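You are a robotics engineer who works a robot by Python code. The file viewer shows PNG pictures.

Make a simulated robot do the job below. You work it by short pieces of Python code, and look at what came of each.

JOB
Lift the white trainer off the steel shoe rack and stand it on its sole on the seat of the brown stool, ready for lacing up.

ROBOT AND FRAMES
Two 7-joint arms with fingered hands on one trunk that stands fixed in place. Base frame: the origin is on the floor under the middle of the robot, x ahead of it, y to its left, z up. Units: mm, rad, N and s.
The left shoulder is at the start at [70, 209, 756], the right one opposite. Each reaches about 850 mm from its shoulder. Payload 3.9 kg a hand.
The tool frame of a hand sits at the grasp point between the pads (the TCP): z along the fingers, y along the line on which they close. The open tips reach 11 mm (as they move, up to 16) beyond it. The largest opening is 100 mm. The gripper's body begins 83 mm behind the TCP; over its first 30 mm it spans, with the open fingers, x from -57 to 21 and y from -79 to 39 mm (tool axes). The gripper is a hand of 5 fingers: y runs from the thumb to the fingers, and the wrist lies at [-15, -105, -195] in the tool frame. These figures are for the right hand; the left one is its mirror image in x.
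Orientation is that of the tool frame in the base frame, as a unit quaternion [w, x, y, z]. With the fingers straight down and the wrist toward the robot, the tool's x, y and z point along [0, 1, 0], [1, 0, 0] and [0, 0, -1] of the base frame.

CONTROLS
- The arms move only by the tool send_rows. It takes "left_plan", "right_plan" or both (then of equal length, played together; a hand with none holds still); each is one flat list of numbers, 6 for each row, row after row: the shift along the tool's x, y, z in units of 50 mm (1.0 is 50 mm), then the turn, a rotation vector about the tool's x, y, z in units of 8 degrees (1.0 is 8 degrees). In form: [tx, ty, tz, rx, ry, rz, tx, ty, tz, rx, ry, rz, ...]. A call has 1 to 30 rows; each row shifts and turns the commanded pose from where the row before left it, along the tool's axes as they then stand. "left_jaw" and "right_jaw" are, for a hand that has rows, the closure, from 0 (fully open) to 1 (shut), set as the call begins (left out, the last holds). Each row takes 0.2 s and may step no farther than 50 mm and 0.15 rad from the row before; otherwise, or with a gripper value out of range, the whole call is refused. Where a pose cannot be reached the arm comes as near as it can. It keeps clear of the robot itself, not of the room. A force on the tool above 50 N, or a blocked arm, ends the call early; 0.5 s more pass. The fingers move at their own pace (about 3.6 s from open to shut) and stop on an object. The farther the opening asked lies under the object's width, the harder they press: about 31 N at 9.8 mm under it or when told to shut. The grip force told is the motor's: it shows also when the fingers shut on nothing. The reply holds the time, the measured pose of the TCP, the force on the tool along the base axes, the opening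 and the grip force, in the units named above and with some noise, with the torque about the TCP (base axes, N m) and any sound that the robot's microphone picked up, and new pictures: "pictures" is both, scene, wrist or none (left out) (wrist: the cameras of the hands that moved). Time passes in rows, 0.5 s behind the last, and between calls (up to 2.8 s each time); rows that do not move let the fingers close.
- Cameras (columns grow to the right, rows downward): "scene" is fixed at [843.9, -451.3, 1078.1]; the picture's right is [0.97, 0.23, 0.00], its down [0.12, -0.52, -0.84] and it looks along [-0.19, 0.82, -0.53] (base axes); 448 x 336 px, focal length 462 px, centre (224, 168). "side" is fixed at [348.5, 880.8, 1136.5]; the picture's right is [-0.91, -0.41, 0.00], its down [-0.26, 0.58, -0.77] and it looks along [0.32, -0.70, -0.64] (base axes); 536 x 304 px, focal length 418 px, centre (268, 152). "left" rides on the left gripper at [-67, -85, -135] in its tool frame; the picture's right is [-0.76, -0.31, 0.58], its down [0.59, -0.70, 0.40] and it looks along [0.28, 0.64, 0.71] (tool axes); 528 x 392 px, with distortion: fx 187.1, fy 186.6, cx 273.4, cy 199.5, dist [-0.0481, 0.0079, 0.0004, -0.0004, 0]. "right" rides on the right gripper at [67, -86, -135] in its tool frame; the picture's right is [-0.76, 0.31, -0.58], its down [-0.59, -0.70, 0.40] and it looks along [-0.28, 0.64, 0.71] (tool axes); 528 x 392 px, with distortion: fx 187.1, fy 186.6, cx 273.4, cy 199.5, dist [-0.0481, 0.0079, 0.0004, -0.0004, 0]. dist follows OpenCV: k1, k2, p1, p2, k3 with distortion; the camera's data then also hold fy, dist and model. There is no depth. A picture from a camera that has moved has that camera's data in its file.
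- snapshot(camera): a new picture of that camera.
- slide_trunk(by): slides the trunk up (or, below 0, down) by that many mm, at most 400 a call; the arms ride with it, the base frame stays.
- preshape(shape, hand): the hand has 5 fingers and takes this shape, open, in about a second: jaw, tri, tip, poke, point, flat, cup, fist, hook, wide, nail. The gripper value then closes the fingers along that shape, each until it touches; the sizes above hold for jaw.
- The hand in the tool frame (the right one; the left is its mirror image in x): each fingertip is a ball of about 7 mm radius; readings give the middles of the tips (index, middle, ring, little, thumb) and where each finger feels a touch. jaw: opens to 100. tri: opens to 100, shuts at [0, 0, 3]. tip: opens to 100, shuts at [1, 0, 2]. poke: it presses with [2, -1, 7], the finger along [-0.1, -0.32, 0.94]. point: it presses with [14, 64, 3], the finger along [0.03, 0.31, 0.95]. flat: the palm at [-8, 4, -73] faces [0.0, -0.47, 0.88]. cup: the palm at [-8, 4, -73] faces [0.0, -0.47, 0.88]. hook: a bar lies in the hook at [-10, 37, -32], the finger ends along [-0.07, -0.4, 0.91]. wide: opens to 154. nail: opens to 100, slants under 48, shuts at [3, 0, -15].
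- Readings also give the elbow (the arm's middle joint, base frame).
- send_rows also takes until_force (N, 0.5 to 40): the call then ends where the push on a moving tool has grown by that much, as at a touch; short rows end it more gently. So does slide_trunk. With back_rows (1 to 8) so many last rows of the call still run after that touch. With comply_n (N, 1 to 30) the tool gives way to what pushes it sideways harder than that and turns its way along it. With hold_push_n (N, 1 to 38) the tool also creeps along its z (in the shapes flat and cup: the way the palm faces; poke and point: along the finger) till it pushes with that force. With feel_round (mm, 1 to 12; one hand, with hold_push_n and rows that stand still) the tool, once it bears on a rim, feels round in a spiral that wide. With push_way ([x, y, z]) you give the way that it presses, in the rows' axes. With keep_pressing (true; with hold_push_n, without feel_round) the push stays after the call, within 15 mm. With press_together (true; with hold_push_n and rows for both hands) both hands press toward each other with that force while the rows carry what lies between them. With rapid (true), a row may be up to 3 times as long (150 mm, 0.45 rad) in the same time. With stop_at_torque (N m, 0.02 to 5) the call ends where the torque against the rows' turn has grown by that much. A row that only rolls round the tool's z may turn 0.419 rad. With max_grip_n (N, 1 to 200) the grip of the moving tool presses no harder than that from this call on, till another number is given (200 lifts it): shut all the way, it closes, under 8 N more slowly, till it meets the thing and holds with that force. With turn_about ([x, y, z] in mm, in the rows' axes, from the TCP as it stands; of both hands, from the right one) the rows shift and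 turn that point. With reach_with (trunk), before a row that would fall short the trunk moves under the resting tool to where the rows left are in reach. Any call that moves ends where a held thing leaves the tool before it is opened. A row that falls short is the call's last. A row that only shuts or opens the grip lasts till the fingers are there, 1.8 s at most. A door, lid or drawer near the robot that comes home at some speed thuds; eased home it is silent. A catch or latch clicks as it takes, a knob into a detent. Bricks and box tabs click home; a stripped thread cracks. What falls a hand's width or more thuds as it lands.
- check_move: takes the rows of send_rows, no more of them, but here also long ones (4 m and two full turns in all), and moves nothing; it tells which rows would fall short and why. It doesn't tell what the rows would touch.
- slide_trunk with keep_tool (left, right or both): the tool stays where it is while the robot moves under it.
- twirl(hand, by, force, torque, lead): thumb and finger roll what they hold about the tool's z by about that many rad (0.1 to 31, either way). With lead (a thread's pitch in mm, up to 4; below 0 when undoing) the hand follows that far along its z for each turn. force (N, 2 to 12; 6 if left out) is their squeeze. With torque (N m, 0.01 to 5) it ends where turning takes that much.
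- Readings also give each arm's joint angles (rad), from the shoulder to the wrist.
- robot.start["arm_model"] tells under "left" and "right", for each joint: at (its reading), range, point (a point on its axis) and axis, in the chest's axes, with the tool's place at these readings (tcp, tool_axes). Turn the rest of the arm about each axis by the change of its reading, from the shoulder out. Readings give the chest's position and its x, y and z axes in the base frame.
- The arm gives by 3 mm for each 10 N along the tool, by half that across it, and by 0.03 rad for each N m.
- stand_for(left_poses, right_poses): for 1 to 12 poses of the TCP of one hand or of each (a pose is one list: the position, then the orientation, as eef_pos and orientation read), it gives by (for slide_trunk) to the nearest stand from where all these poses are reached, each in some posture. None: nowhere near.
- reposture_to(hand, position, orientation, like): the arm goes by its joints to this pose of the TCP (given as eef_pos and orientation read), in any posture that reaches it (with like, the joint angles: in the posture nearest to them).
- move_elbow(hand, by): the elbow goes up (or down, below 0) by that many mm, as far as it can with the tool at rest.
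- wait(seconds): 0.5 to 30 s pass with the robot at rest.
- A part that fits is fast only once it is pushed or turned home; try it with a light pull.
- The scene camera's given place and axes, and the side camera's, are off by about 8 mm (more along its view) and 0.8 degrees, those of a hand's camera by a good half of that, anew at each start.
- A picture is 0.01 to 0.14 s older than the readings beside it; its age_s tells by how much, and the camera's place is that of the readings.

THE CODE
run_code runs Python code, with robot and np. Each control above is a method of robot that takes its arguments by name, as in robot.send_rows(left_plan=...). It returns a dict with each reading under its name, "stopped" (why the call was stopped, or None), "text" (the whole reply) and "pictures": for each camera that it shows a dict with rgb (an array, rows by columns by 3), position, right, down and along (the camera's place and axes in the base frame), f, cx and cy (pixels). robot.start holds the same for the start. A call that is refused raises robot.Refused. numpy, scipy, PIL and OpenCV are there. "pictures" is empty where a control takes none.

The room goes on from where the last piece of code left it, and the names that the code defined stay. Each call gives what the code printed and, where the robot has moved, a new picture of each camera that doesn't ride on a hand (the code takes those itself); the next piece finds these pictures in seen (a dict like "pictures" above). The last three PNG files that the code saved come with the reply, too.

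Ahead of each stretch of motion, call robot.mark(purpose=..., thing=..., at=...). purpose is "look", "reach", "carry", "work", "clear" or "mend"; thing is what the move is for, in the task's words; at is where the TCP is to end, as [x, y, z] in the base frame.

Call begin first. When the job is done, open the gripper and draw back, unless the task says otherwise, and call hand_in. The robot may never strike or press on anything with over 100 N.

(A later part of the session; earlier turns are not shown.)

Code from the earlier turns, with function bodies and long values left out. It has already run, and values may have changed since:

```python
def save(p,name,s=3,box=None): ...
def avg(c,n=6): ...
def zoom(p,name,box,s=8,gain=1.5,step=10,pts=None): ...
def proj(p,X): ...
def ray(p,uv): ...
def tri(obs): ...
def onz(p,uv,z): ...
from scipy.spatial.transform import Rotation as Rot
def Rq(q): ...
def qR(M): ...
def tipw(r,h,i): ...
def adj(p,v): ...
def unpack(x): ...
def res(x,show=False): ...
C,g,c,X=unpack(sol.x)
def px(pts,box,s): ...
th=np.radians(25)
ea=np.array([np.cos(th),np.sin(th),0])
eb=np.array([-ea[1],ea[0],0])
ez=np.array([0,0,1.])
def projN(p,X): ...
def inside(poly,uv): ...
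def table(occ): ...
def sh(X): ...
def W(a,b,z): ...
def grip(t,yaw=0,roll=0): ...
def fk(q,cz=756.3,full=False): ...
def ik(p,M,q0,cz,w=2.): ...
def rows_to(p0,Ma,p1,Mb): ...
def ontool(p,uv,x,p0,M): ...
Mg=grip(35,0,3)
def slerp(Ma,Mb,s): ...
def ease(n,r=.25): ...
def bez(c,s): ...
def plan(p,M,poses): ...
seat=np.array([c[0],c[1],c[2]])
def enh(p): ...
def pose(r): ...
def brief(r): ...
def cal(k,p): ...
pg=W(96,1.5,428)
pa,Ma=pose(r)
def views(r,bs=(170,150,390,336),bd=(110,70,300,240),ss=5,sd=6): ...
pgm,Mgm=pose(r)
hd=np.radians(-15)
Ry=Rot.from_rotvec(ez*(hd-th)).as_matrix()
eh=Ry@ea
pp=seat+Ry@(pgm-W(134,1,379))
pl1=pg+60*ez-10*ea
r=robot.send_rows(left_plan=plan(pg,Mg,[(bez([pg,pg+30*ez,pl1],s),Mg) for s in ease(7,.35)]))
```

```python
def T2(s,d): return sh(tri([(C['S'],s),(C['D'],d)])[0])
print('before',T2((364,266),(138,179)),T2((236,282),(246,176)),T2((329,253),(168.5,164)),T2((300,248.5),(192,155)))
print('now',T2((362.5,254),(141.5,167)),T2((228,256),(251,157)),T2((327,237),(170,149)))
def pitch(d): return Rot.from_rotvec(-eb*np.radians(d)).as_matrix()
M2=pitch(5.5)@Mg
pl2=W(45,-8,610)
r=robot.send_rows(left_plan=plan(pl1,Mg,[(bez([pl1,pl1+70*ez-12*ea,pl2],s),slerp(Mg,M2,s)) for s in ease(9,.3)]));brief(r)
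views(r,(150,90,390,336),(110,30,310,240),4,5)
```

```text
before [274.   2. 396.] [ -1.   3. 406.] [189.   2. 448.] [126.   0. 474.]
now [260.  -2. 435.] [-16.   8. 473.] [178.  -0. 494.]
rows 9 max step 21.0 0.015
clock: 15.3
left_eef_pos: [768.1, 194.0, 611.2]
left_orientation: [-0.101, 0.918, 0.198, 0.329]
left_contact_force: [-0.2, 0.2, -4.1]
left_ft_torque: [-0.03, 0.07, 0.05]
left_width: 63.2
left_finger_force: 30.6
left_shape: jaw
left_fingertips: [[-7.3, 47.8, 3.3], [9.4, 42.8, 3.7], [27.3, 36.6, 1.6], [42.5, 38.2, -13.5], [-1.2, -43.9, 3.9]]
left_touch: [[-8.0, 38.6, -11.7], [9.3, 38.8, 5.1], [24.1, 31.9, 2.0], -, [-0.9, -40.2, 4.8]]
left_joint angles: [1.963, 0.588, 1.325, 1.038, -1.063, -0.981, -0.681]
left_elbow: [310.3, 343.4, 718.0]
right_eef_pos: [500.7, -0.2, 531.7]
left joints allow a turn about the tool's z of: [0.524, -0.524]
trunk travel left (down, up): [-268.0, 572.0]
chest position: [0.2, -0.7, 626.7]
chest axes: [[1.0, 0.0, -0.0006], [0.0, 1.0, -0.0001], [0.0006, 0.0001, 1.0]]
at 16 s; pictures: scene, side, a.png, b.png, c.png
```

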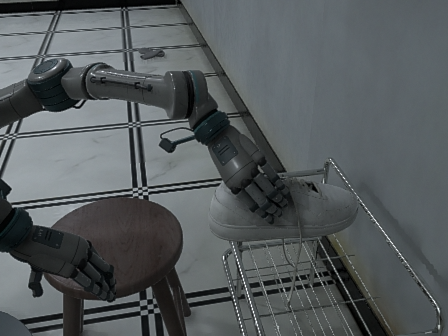

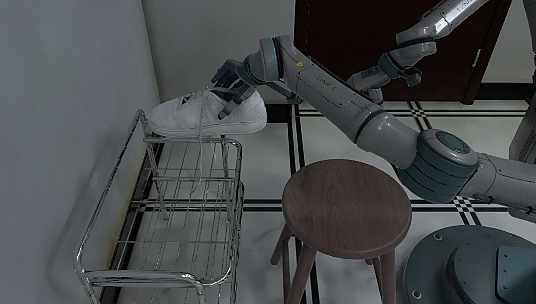

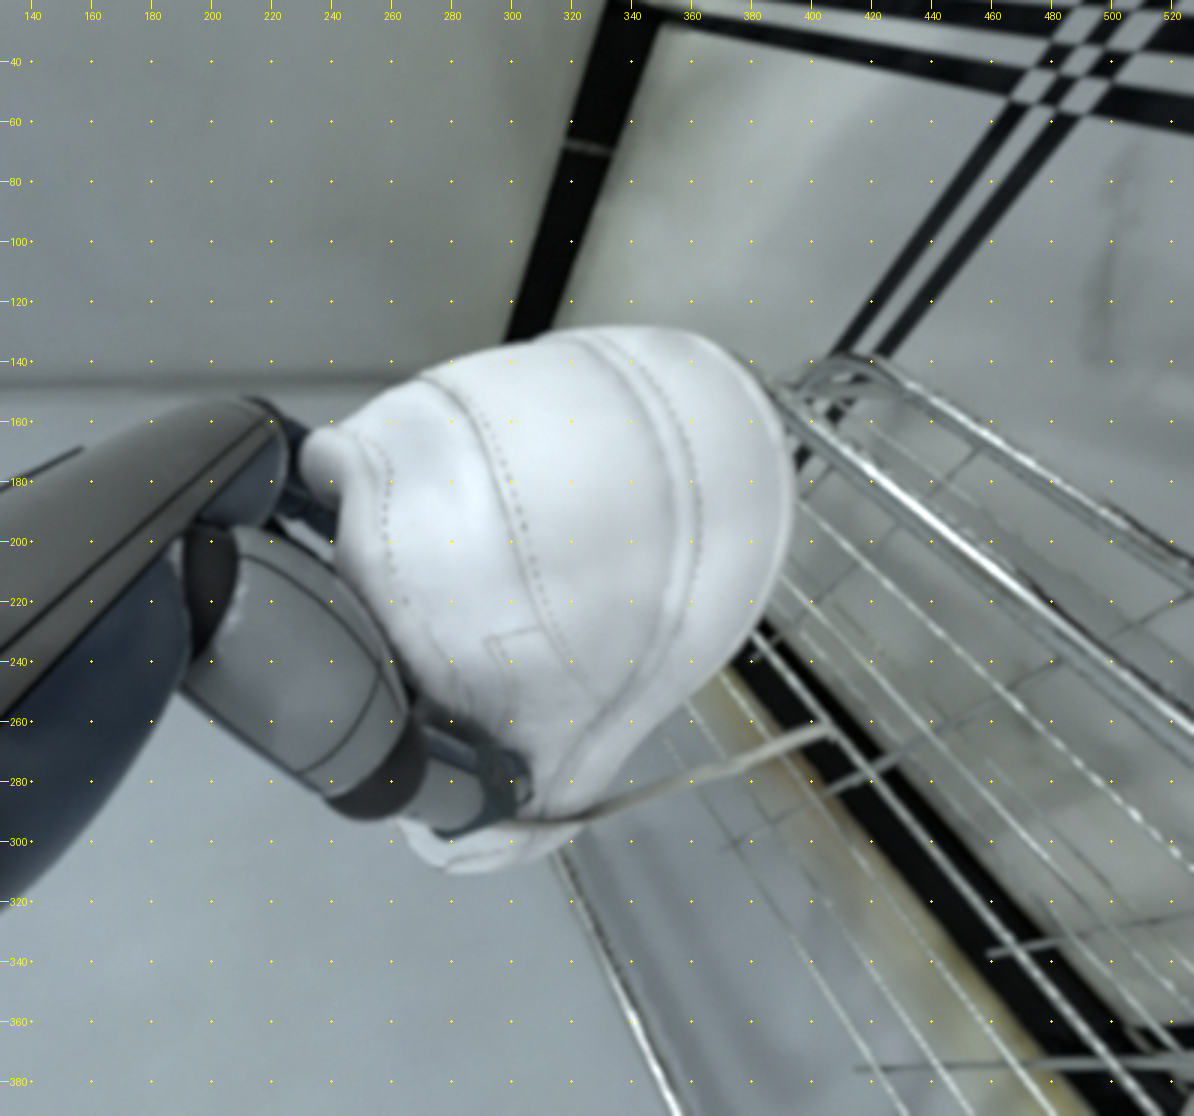

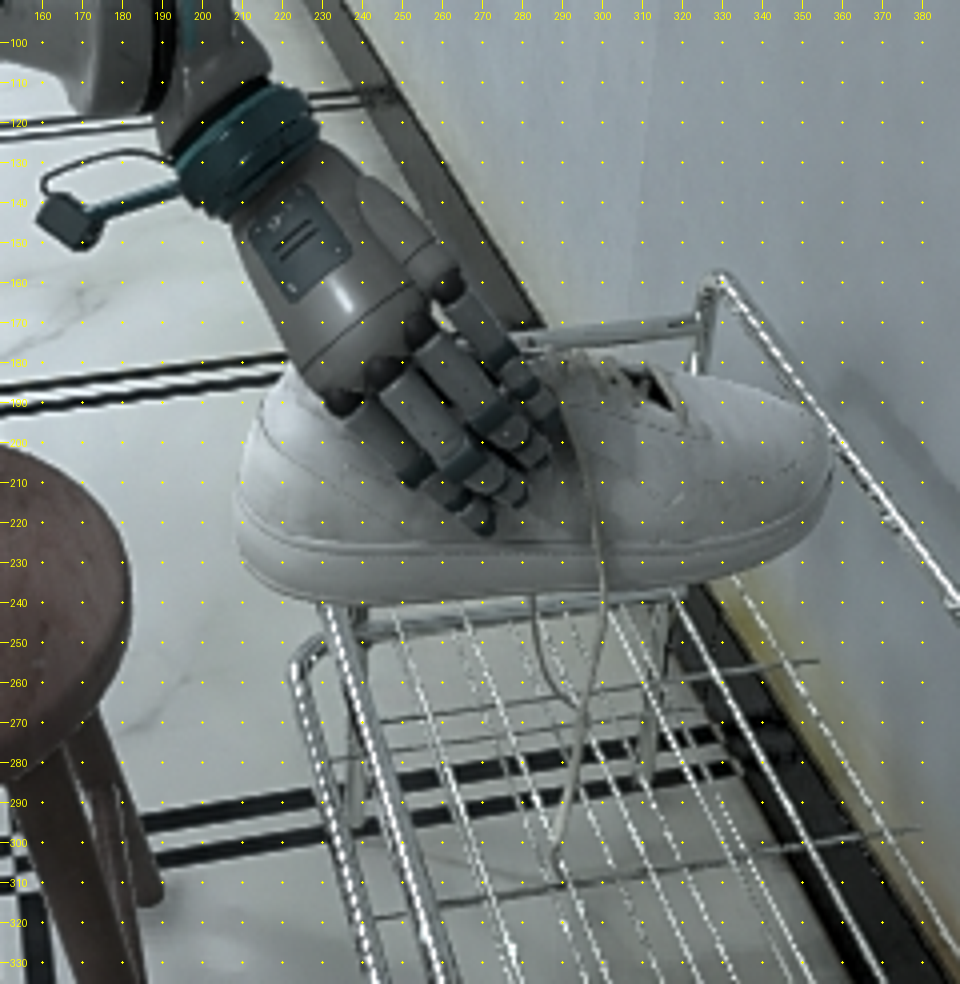

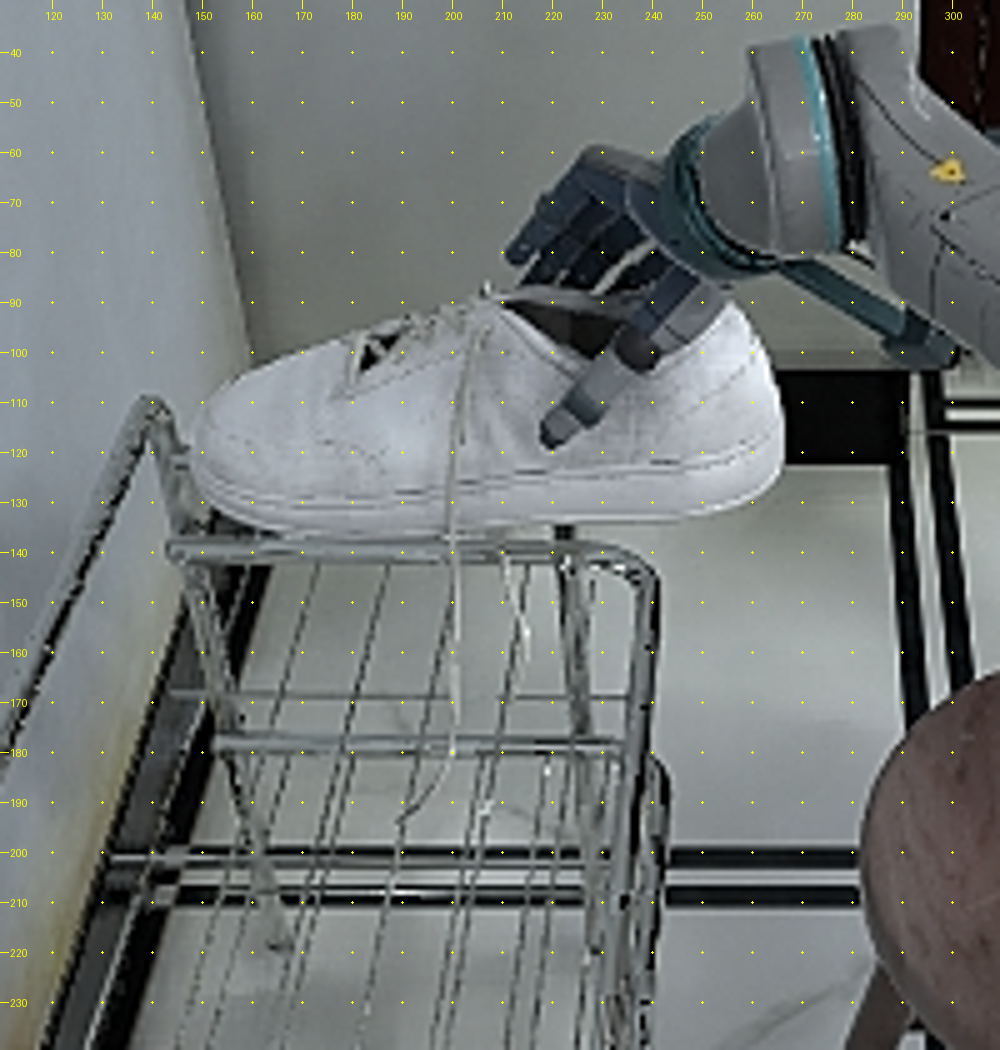

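```python
toe=tri([(C['S'],(357.5,204)),(C['D'],(148,121))])[0];heel=tri([(C['S'],(208,217)),(C['D'],(266,116))])[0]
pm,Mm=pose(r);print(sh(toe),sh(heel),T2((315,188),(180.5,102)),sh(pm))
mid=(toe+heel)/2;ang=np.arctan2(*(toe-heel)[[1,0]]);print(np.degrees(ang),mid-pm)
Ry=Rot.from_rotvec(ez*(hd-ang)).as_matrix();Mp=Ry@pitch(1)@M2
off=Ry@(mid-pm-3*ea);pp=np.array([seat[0]-off[0],seat[1]-off[1],504.]);print(pp)
pov=pp+22*ez
ss=ease(22,.3)
path3=[(bez([pl2,pp+eh*270+[0,0,105],pp+eh*130+[0,0,70],pov+eh*25+[0,0,18],pov],s),slerp(M2,Mp,np.sin(min(1,s/.5)*np.pi/2))) for s in ss]
pl=plan(pl2,M2,path3)
for p_,M_ in path3[::2]:print(p_.round(),round(float((p_-pp)@np.cross(ez,eh))))
print(robot.check_move(left_plan=plan(pl2,M2,path3+[(pp-15*ez,Mp),(pp+100*ez-30*eh,Mp)]))['text'])
print(ik(pp,Mp,np.array(r['left_joint angles']),627))
```

```text
[221. -10. 572.] [-54.  -6. 584.] [136.  -9. 621.] [ 45.  -9. 611.]
24.192659113207586 [ 34.65  17.25 -33.15]
[422.02276962 212.57303508 504.        ]
rows 22 max step 28.9 0.109
[766. 194. 610.] 71
[753. 187. 609.] 60
[722. 176. 607.] 43
[673. 170. 599.] 24
[617. 172. 588.] 11
[562. 180. 574.] 5
[512. 190. 561.] 1
[470. 200. 547.] 0
[441. 208. 536.] 0
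[427. 211. 529.] 0
[423. 212. 526.] 0
rows 24 max step 118.8 0.109
every row is in reach
left fingertips at the last pose, as now bent (base frame): [[378.0, 175.0, 595.0], [392.0, 175.0, 606.0], [403.0, 178.0, 620.0], [405.0, 174.0, 641.0], [404.0, 262.0, 603.0]]
(array([ 1.99629259,  1.79771381,  1.31203718,  2.37567468, -0.77266002,
       -1.12583433, -1.28679641]), np.float64(0.04713478732230688))
at 16 s; pictures: scene, side
```

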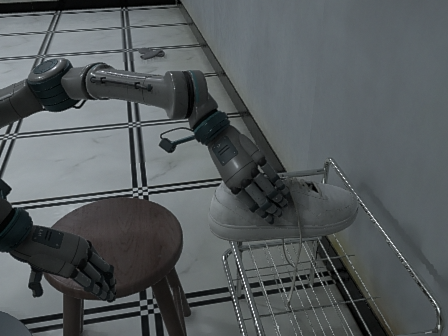

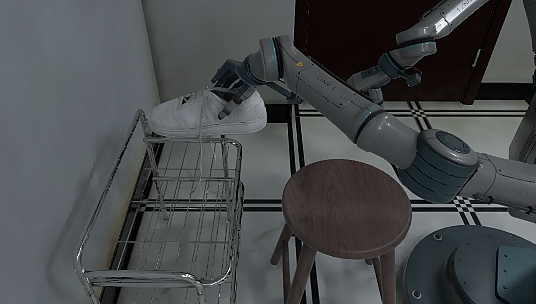

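```python
robot.mark(purpose='carry',thing='white trainer',at=[float(v) for v in pp])
r=robot.send_rows(left_plan=pl);brief(r)
views(r,(0,120,240,320),(240,100,450,290),5,5)
```

```text
clock: 20.9
left_eef_pos: [420.8, 211.9, 527.8]
left_orientation: [0.02, 0.927, -0.121, 0.354]
left_contact_force: [0.1, -0.5, -3.1]
left_ft_torque: [0.01, 0.07, 0.01]
left_width: 62.7
left_finger_force: 31.2
left_shape: jaw
left_fingertips: [[-5.8, 45.7, 3.7], [11.1, 43.6, 3.6], [26.7, 35.5, 1.1], [42.5, 38.2, -13.5], [0.1, -44.1, 3.9]]
left_touch: [[-7.7, 38.2, -11.8], [9.1, 38.9, 4.9], [24.8, 32.1, 3.0], -, [-1.4, -39.8, 5.5]]
left_joint angles: [1.843, 1.775, 1.536, 2.367, -0.702, -1.147, -1.253]
left_elbow: [42.6, 495.7, 618.4]
right_eef_pos: [500.6, -0.2, 531.9]
left joints allow a turn about the tool's z of: [2.443, -0.524]
trunk travel left (down, up): [-268.0, 572.0]
chest position: [1.4, -0.1, 625.6]
chest axes: [[1.0, 0.0, -0.0003], [0.0, 1.0, -0.0002], [0.0003, 0.0002, 1.0]]
at 23 s; pictures: scene, side, a.png, b.png, c.png
```

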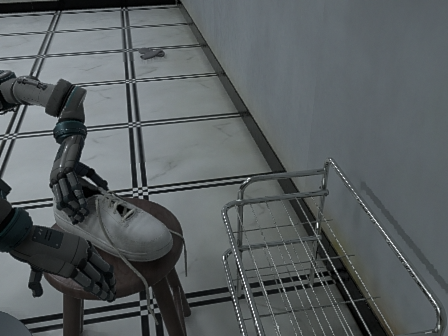

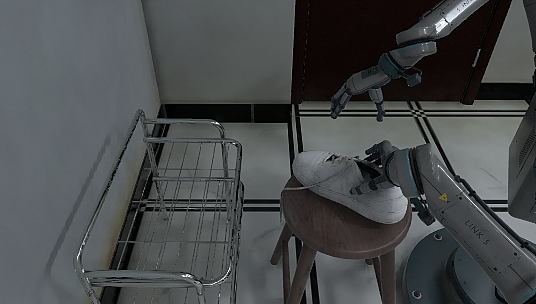

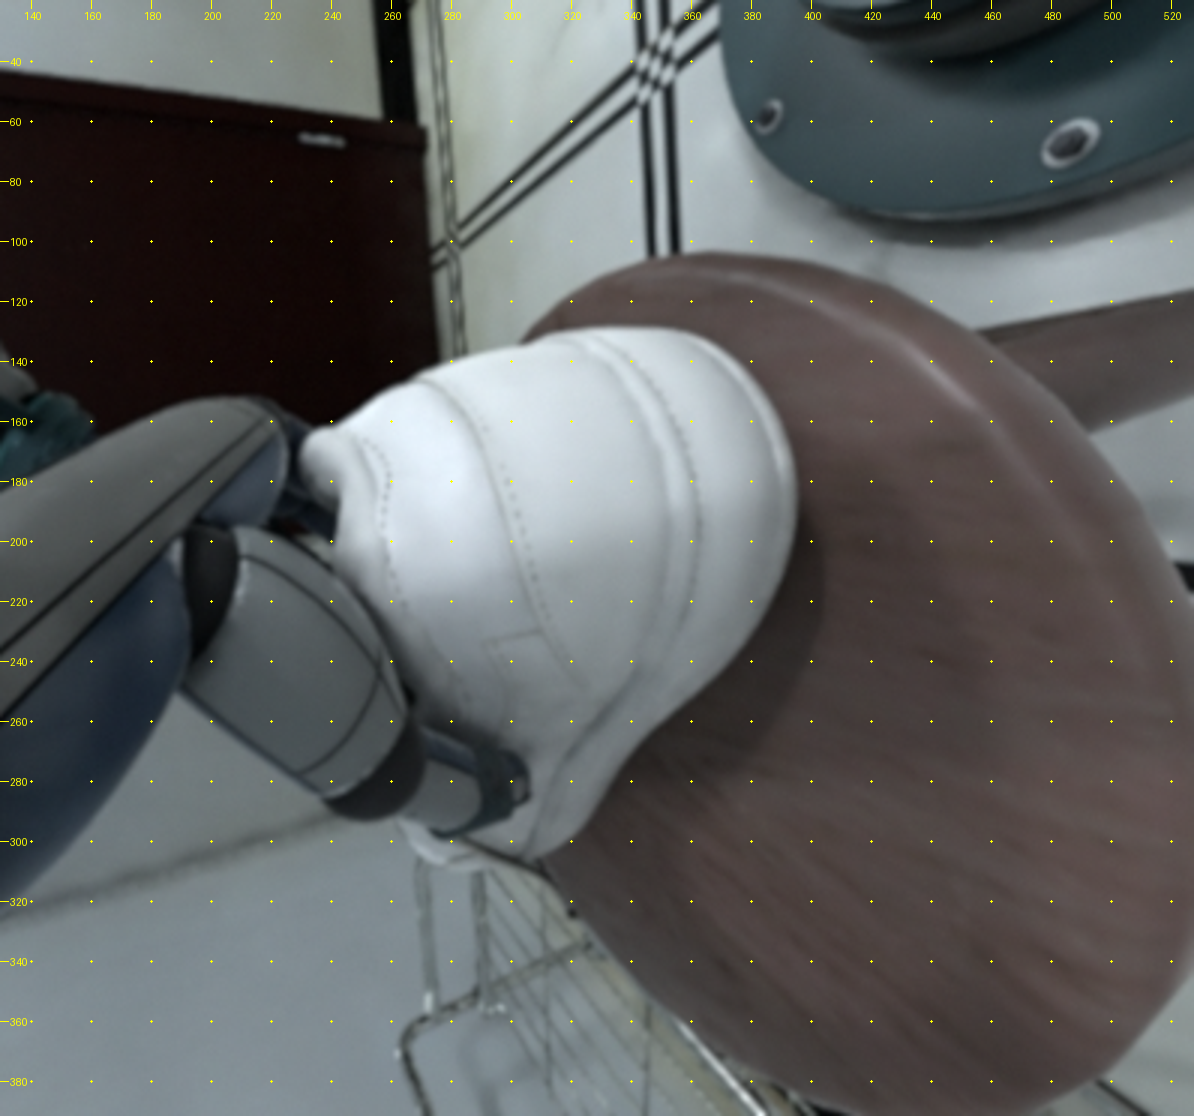

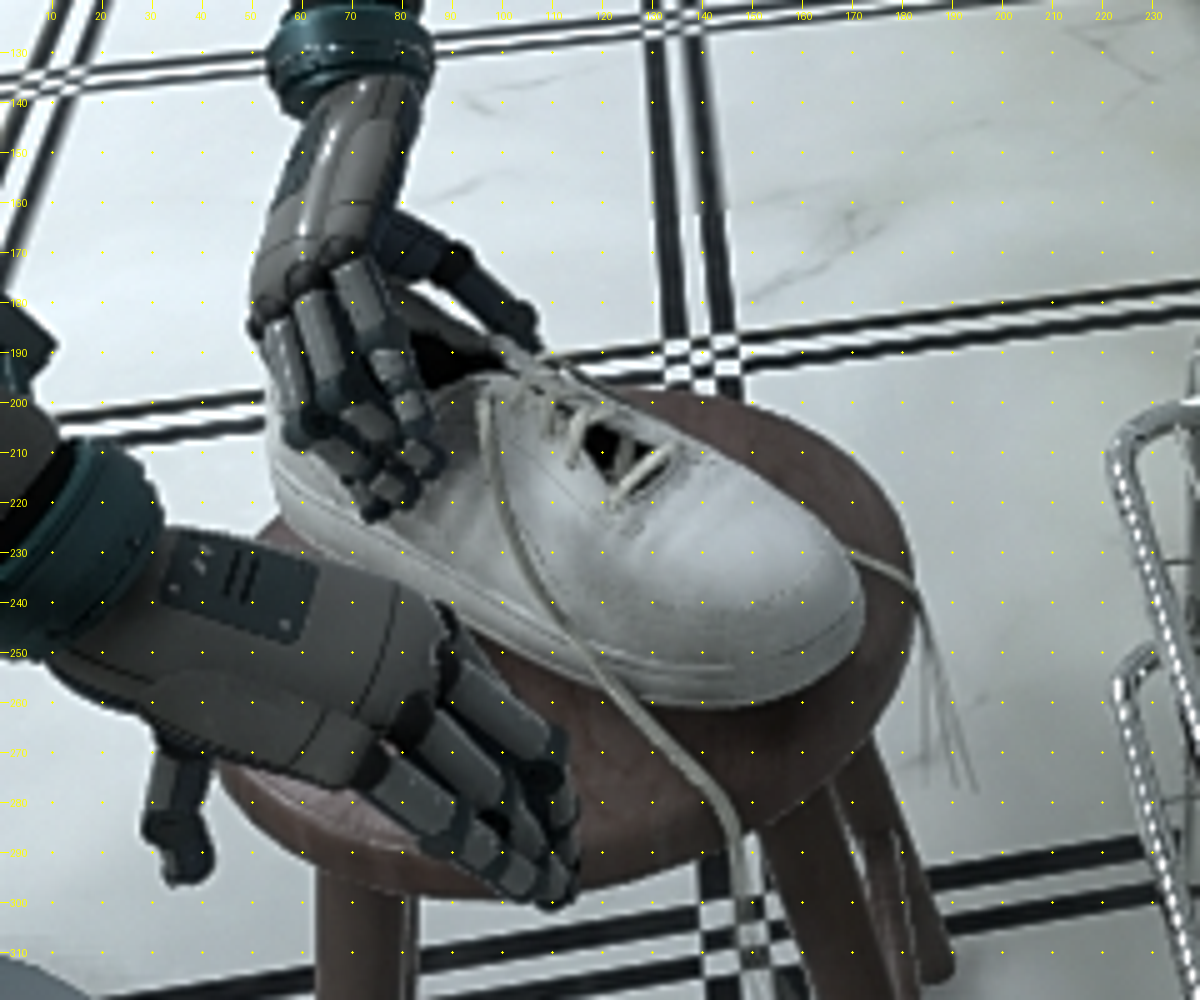

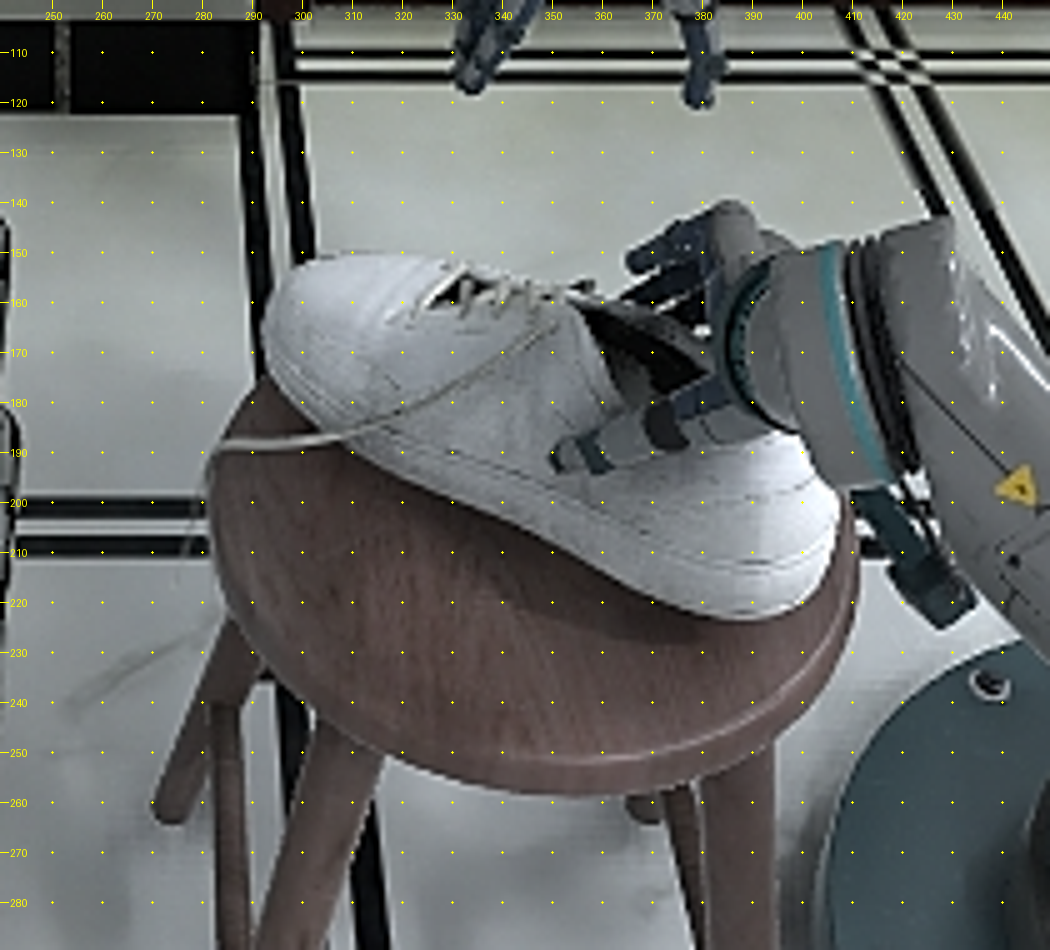

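```python
robot.mark(purpose='carry',thing='white trainer',at=[float(v) for v in pp])
d=np.cumsum([5,5,4,3,3,2.5,2.5,2.5,2.5,2.5,2.5,2.5,2.5])
r=robot.send_rows(left_plan=plan(pov,Mp,[(pov-k*ez,Mp) for k in d]),until_force=4.5);brief(r)
views(r,(0,120,240,320),(240,100,450,290),5,5)
```

```text
rows 13 max step 5.0 0.0
clock: 24.9
left_eef_pos: [420.6, 211.8, 506.2]
left_orientation: [0.019, 0.926, -0.12, 0.357]
left_contact_force: [0.0, -0.1, -0.6]
left_ft_torque: [-0.07, -0.12, 0.06]
left_width: 62.8
left_finger_force: 31.4
left_shape: jaw
left_fingertips: [[-6.1, 47.7, 2.9], [11.1, 43.6, 3.6], [28.1, 36.4, 1.5], [42.5, 38.2, -13.5], [-0.4, -42.3, 4.2]]
left_touch: [[-7.8, 38.8, -13.1], [10.2, 40.9, 4.7], [25.4, 32.2, 3.0], -, [-0.7, -39.1, 5.3]]
left_joint angles: [1.822, 1.798, 1.484, 2.382, -0.747, -1.089, -1.314]
left_elbow: [35.3, 496.6, 615.2]
right_eef_pos: [500.4, -0.3, 531.8]
left joints allow a turn about the tool's z of: [2.443, -0.524]
trunk travel left (down, up): [-267.0, 573.0]
chest position: [1.3, -0.2, 625.6]
chest axes: [[1.0, 0.0, -0.0001], [0.0, 1.0, -0.0001], [0.0001, 0.0001, 1.0]]
stopped in row 8 (left hand): the force on the tool changed by as much as was asked; the commanded pose now lies on the row's line, as far along as the tool got
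at 25 s; pictures: scene, side, a.png, b.png, c.png
```

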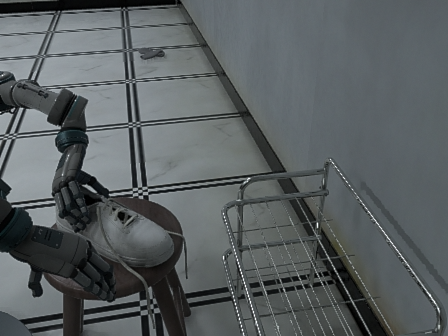

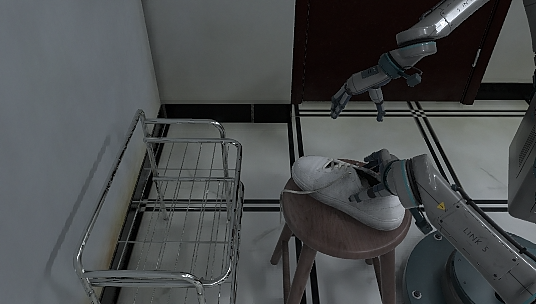

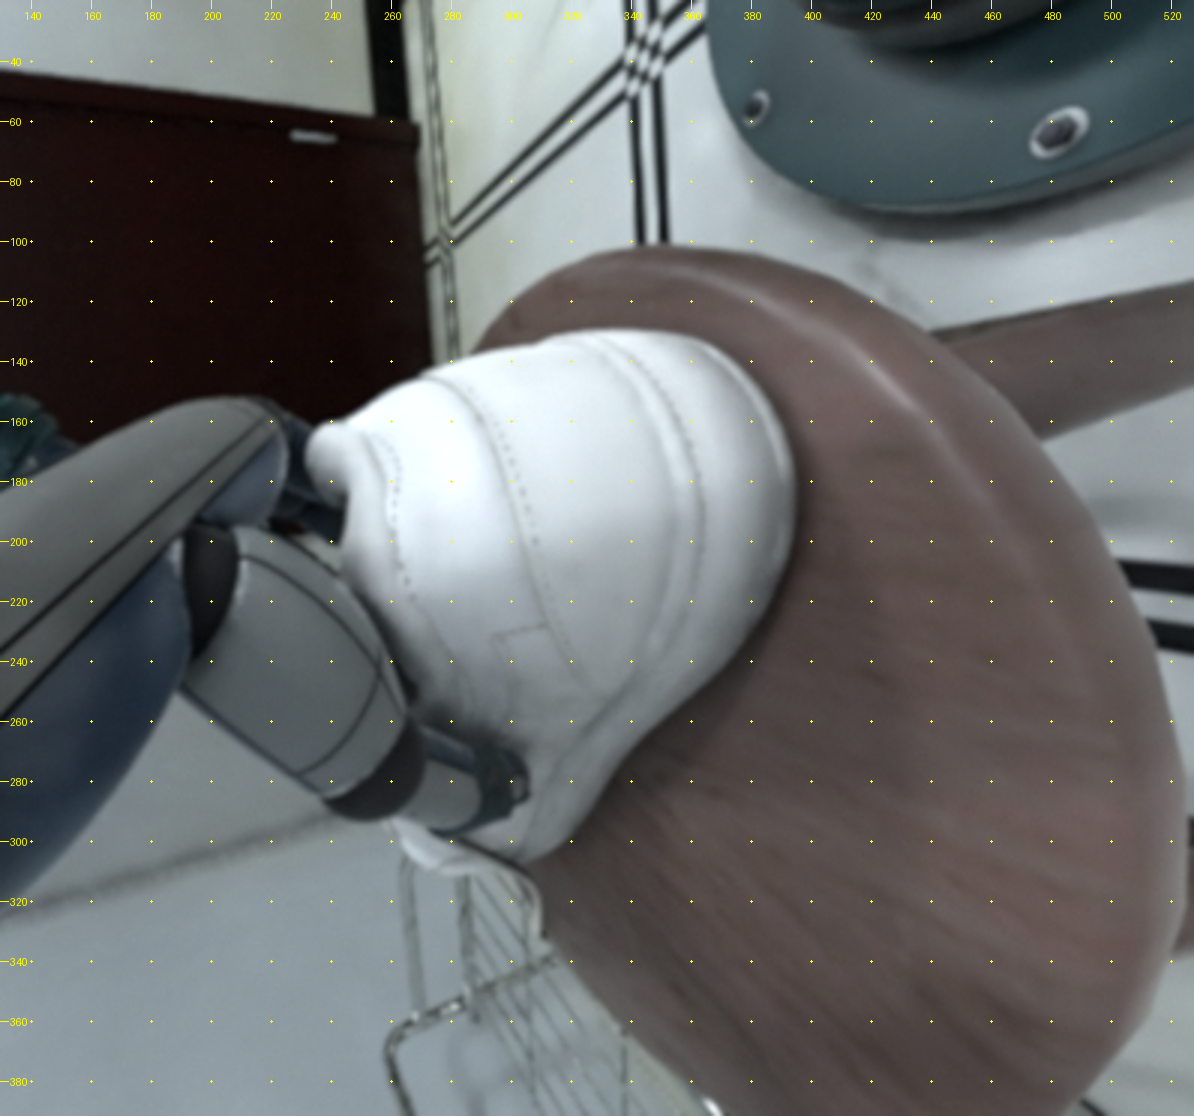

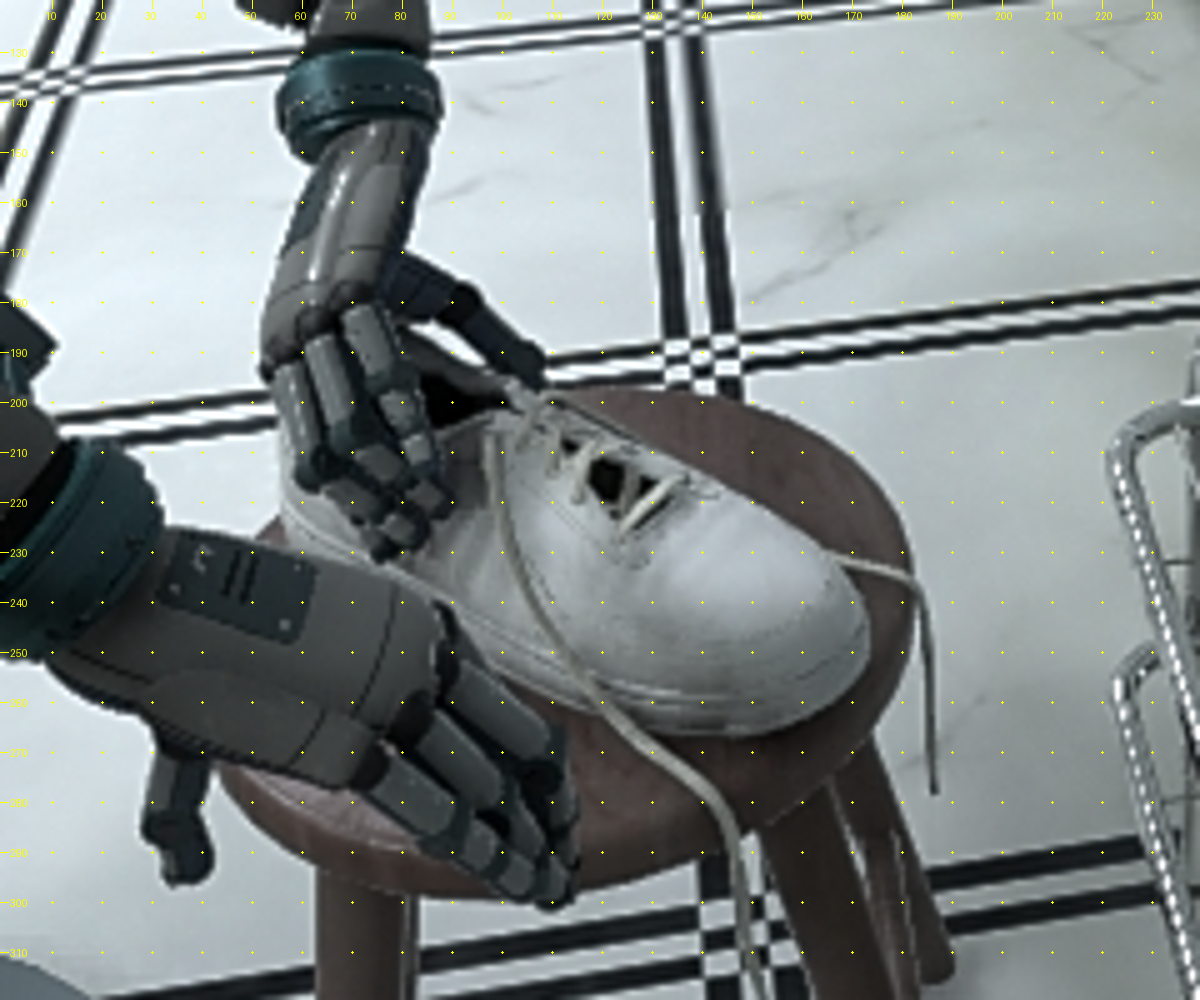

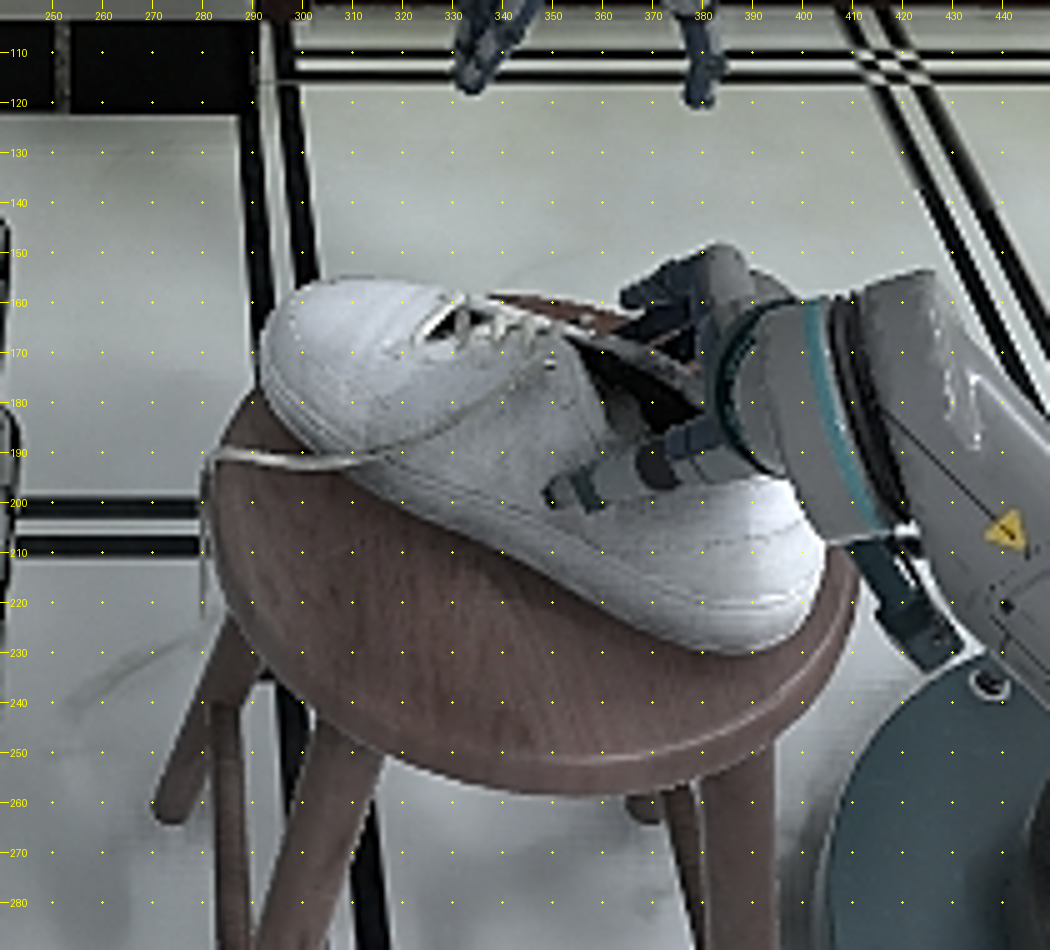

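```python
pa,_=pose(r)
pend=pa+np.array([10,60,175.])
robot.mark(purpose='clear',thing='white trainer',at=[float(v) for v in pend])
pb=pa-1.5*ez
r=robot.send_rows(left_plan=plan(pa,Mp,[(pb,Mp)]*6),left_jaw=0);brief(r)
if r['left_width']>95 and r['stopped'] is None and np.linalg.norm(r['left_contact_force'])<3:
    r=robot.send_rows(left_plan=plan(pb,Mp,[(bez([pb,pb+90*ez-15*eh,pb+150*ez-15*eh,pend],s),Mp) for s in ease(11,.35)]));brief(r)
views(r,(0,120,240,320),(240,100,450,290),5,5)
```

```text
rows 6 max step 1.5 0.0
clock: 26.4
left_eef_pos: [420.2, 212.0, 504.7]
left_orientation: [0.018, 0.927, -0.121, 0.355]
left_contact_force: [0.1, 0.0, 0.9]
left_mean force: [0.18, -0.13, 0.8]
left_ft_torque: [0.01, 0.02, -0.01]
left_width: 99.1
left_finger_force: 0.0
left_shape: jaw
left_fingertips: [[-6.5, 56.1, 0.3], [10.9, 57.6, 3.5], [28.4, 56.9, 0.2], [42.7, 54.3, -20.7], [-0.2, -57.3, 2.4]]
left_touch: [-, -, -, -, [-18.0, -31.0, -62.9]]
left_joint angles: [1.82, 1.794, 1.48, 2.381, -0.749, -1.091, -1.316]
left_elbow: [36.0, 497.4, 613.5]
right_eef_pos: [500.4, -0.3, 531.9]
left joints allow a turn about the tool's z of: [2.443, -0.524]
trunk travel left (down, up): [-267.0, 573.0]
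chest position: [1.3, -0.2, 625.6]
chest axes: [[1.0, 0.0, 0.0], [0.0, 1.0, 0.0], [0.0, 0.0, 1.0]]
rows 11 max step 29.2 0.0
clock: 28.9
left_eef_pos: [431.3, 272.6, 681.9]
left_orientation: [0.02, 0.926, -0.121, 0.356]
left_contact_force: [-0.5, -0.4, -0.8]
left_ft_torque: [0.0, 0.03, 0.01]
left_width: 100.0
left_finger_force: 0.0
left_shape: jaw
left_fingertips: [[-6.5, 56.1, 0.3], [10.9, 57.6, 3.5], [28.4, 56.9, 0.2], [42.7, 54.3, -20.7], [0.3, -58.5, 3.4]]
left_joint angles: [2.056, 1.595, 1.759, 1.99, -0.319, -1.67, -0.983]
left_elbow: [85.3, 498.1, 639.5]
right_eef_pos: [500.4, -0.3, 532.0]
left joints allow a turn about the tool's z of: [3.142, -1.396]
trunk travel left (down, up): [-267.0, 573.0]
chest position: [1.3, -0.2, 625.6]
chest axes: [[1.0, 0.0, 0.0], [0.0, 1.0, -0.0001], [0.0, 0.0001, 1.0]]
at 29 s; pictures: scene, side, a.png, b.png, c.png
```

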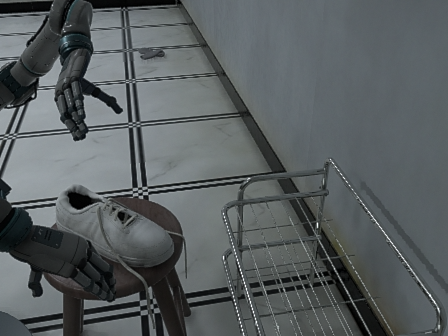

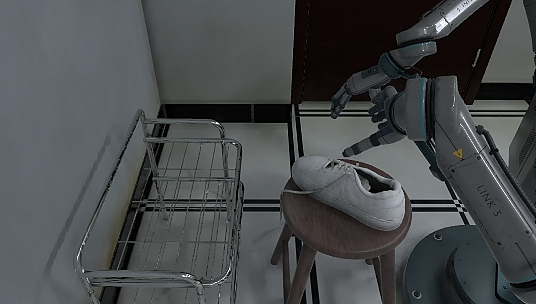

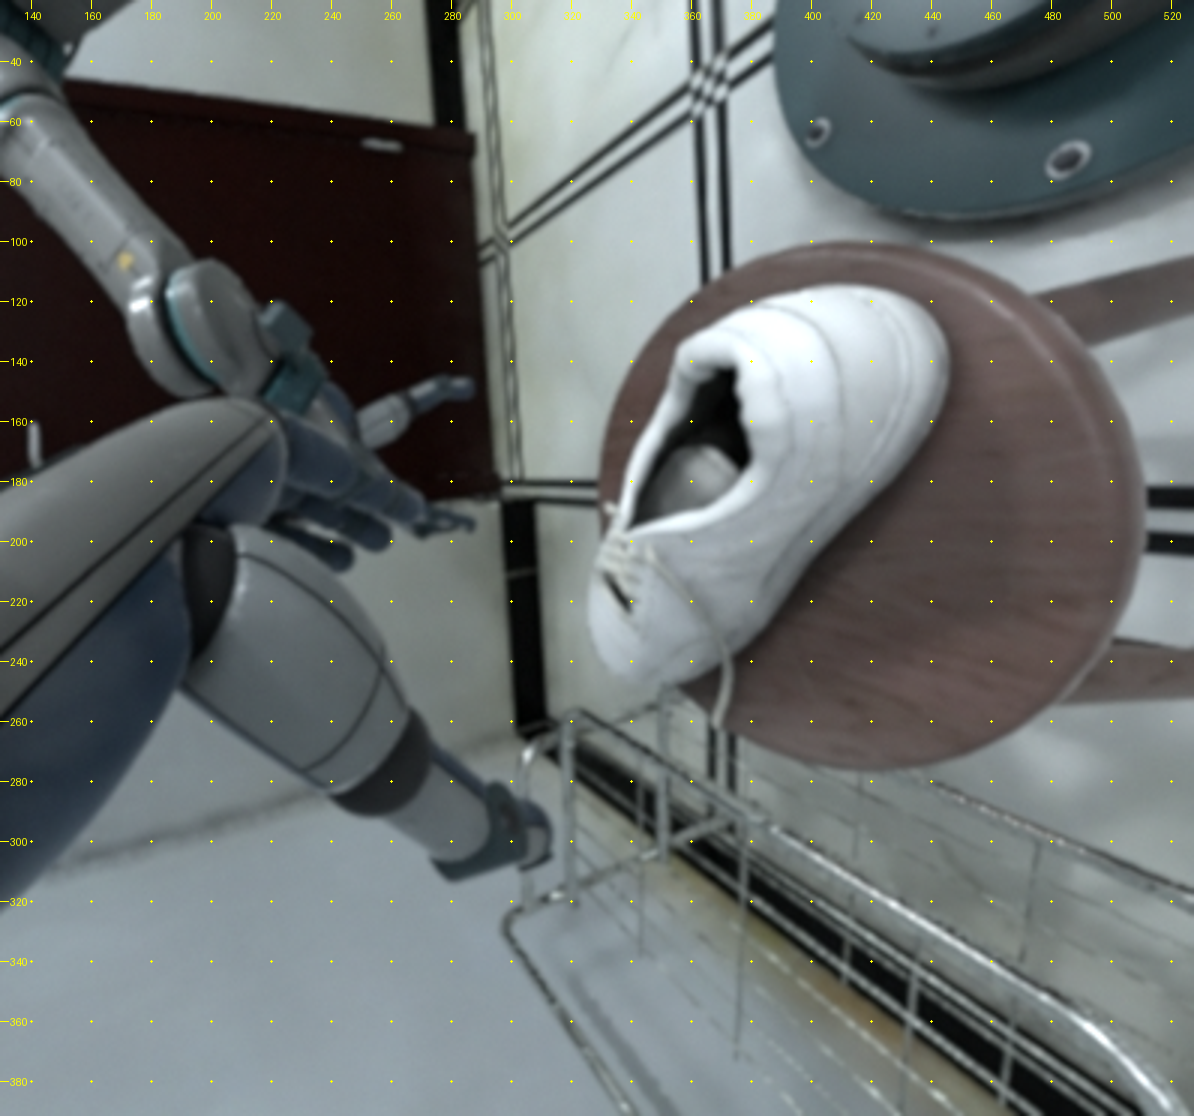

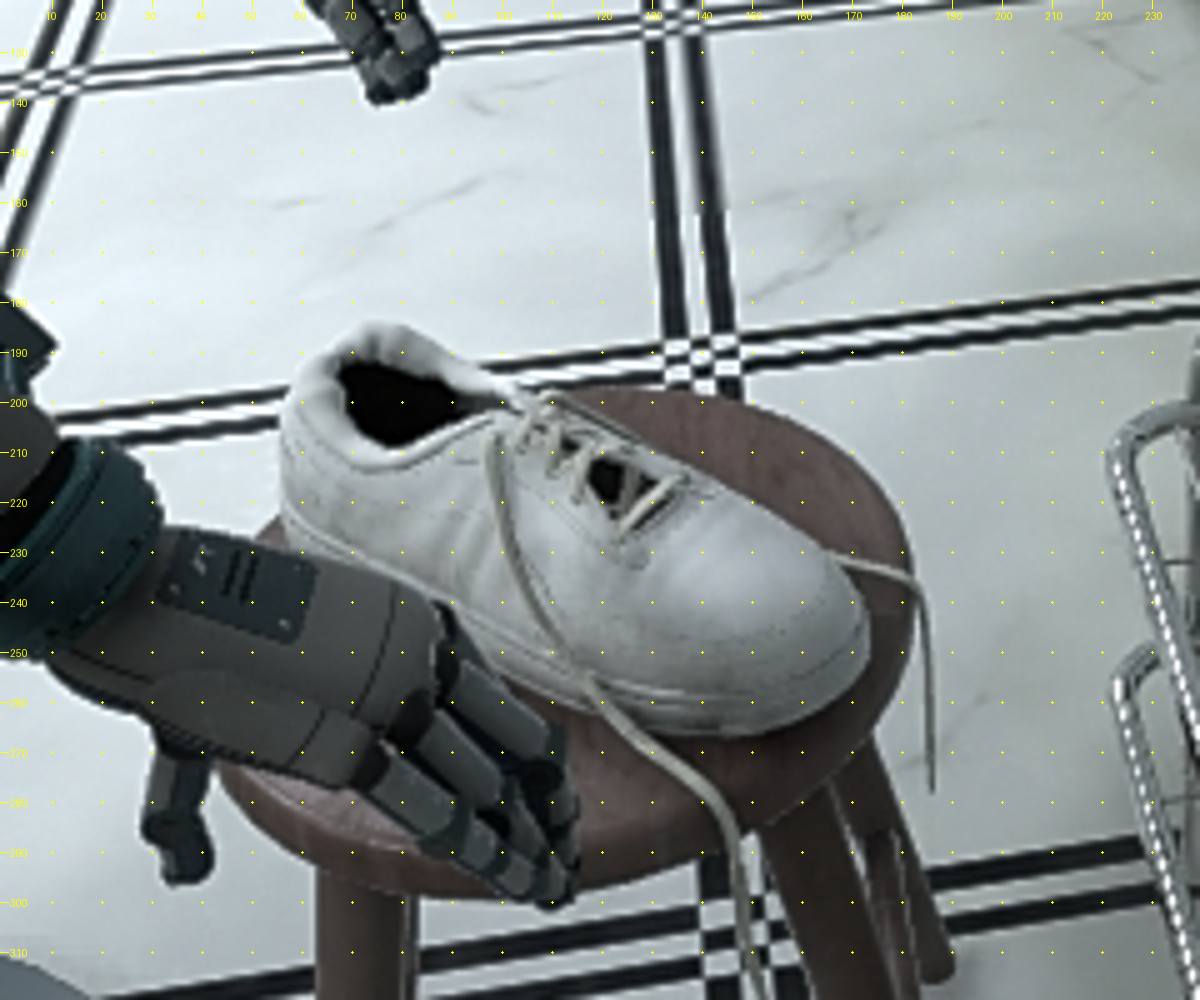

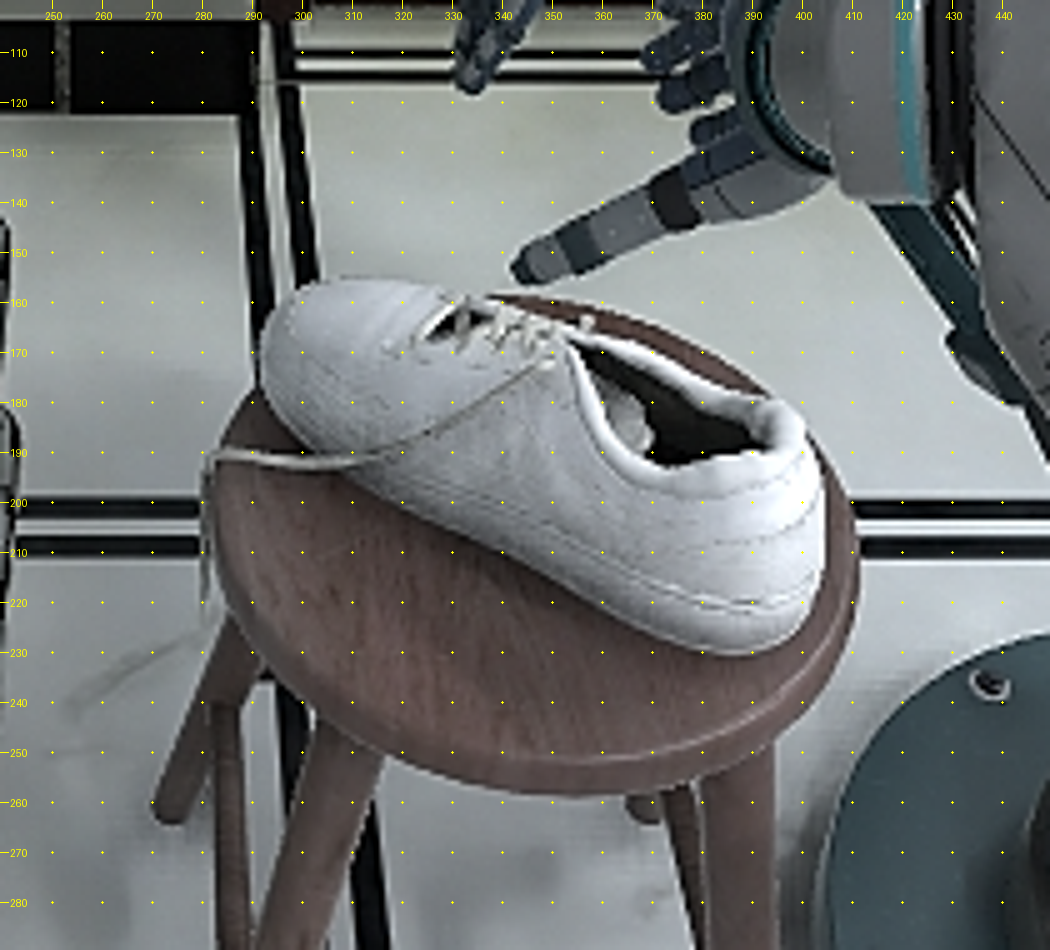

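Request:
hand_in()

```text
Handed in.
```

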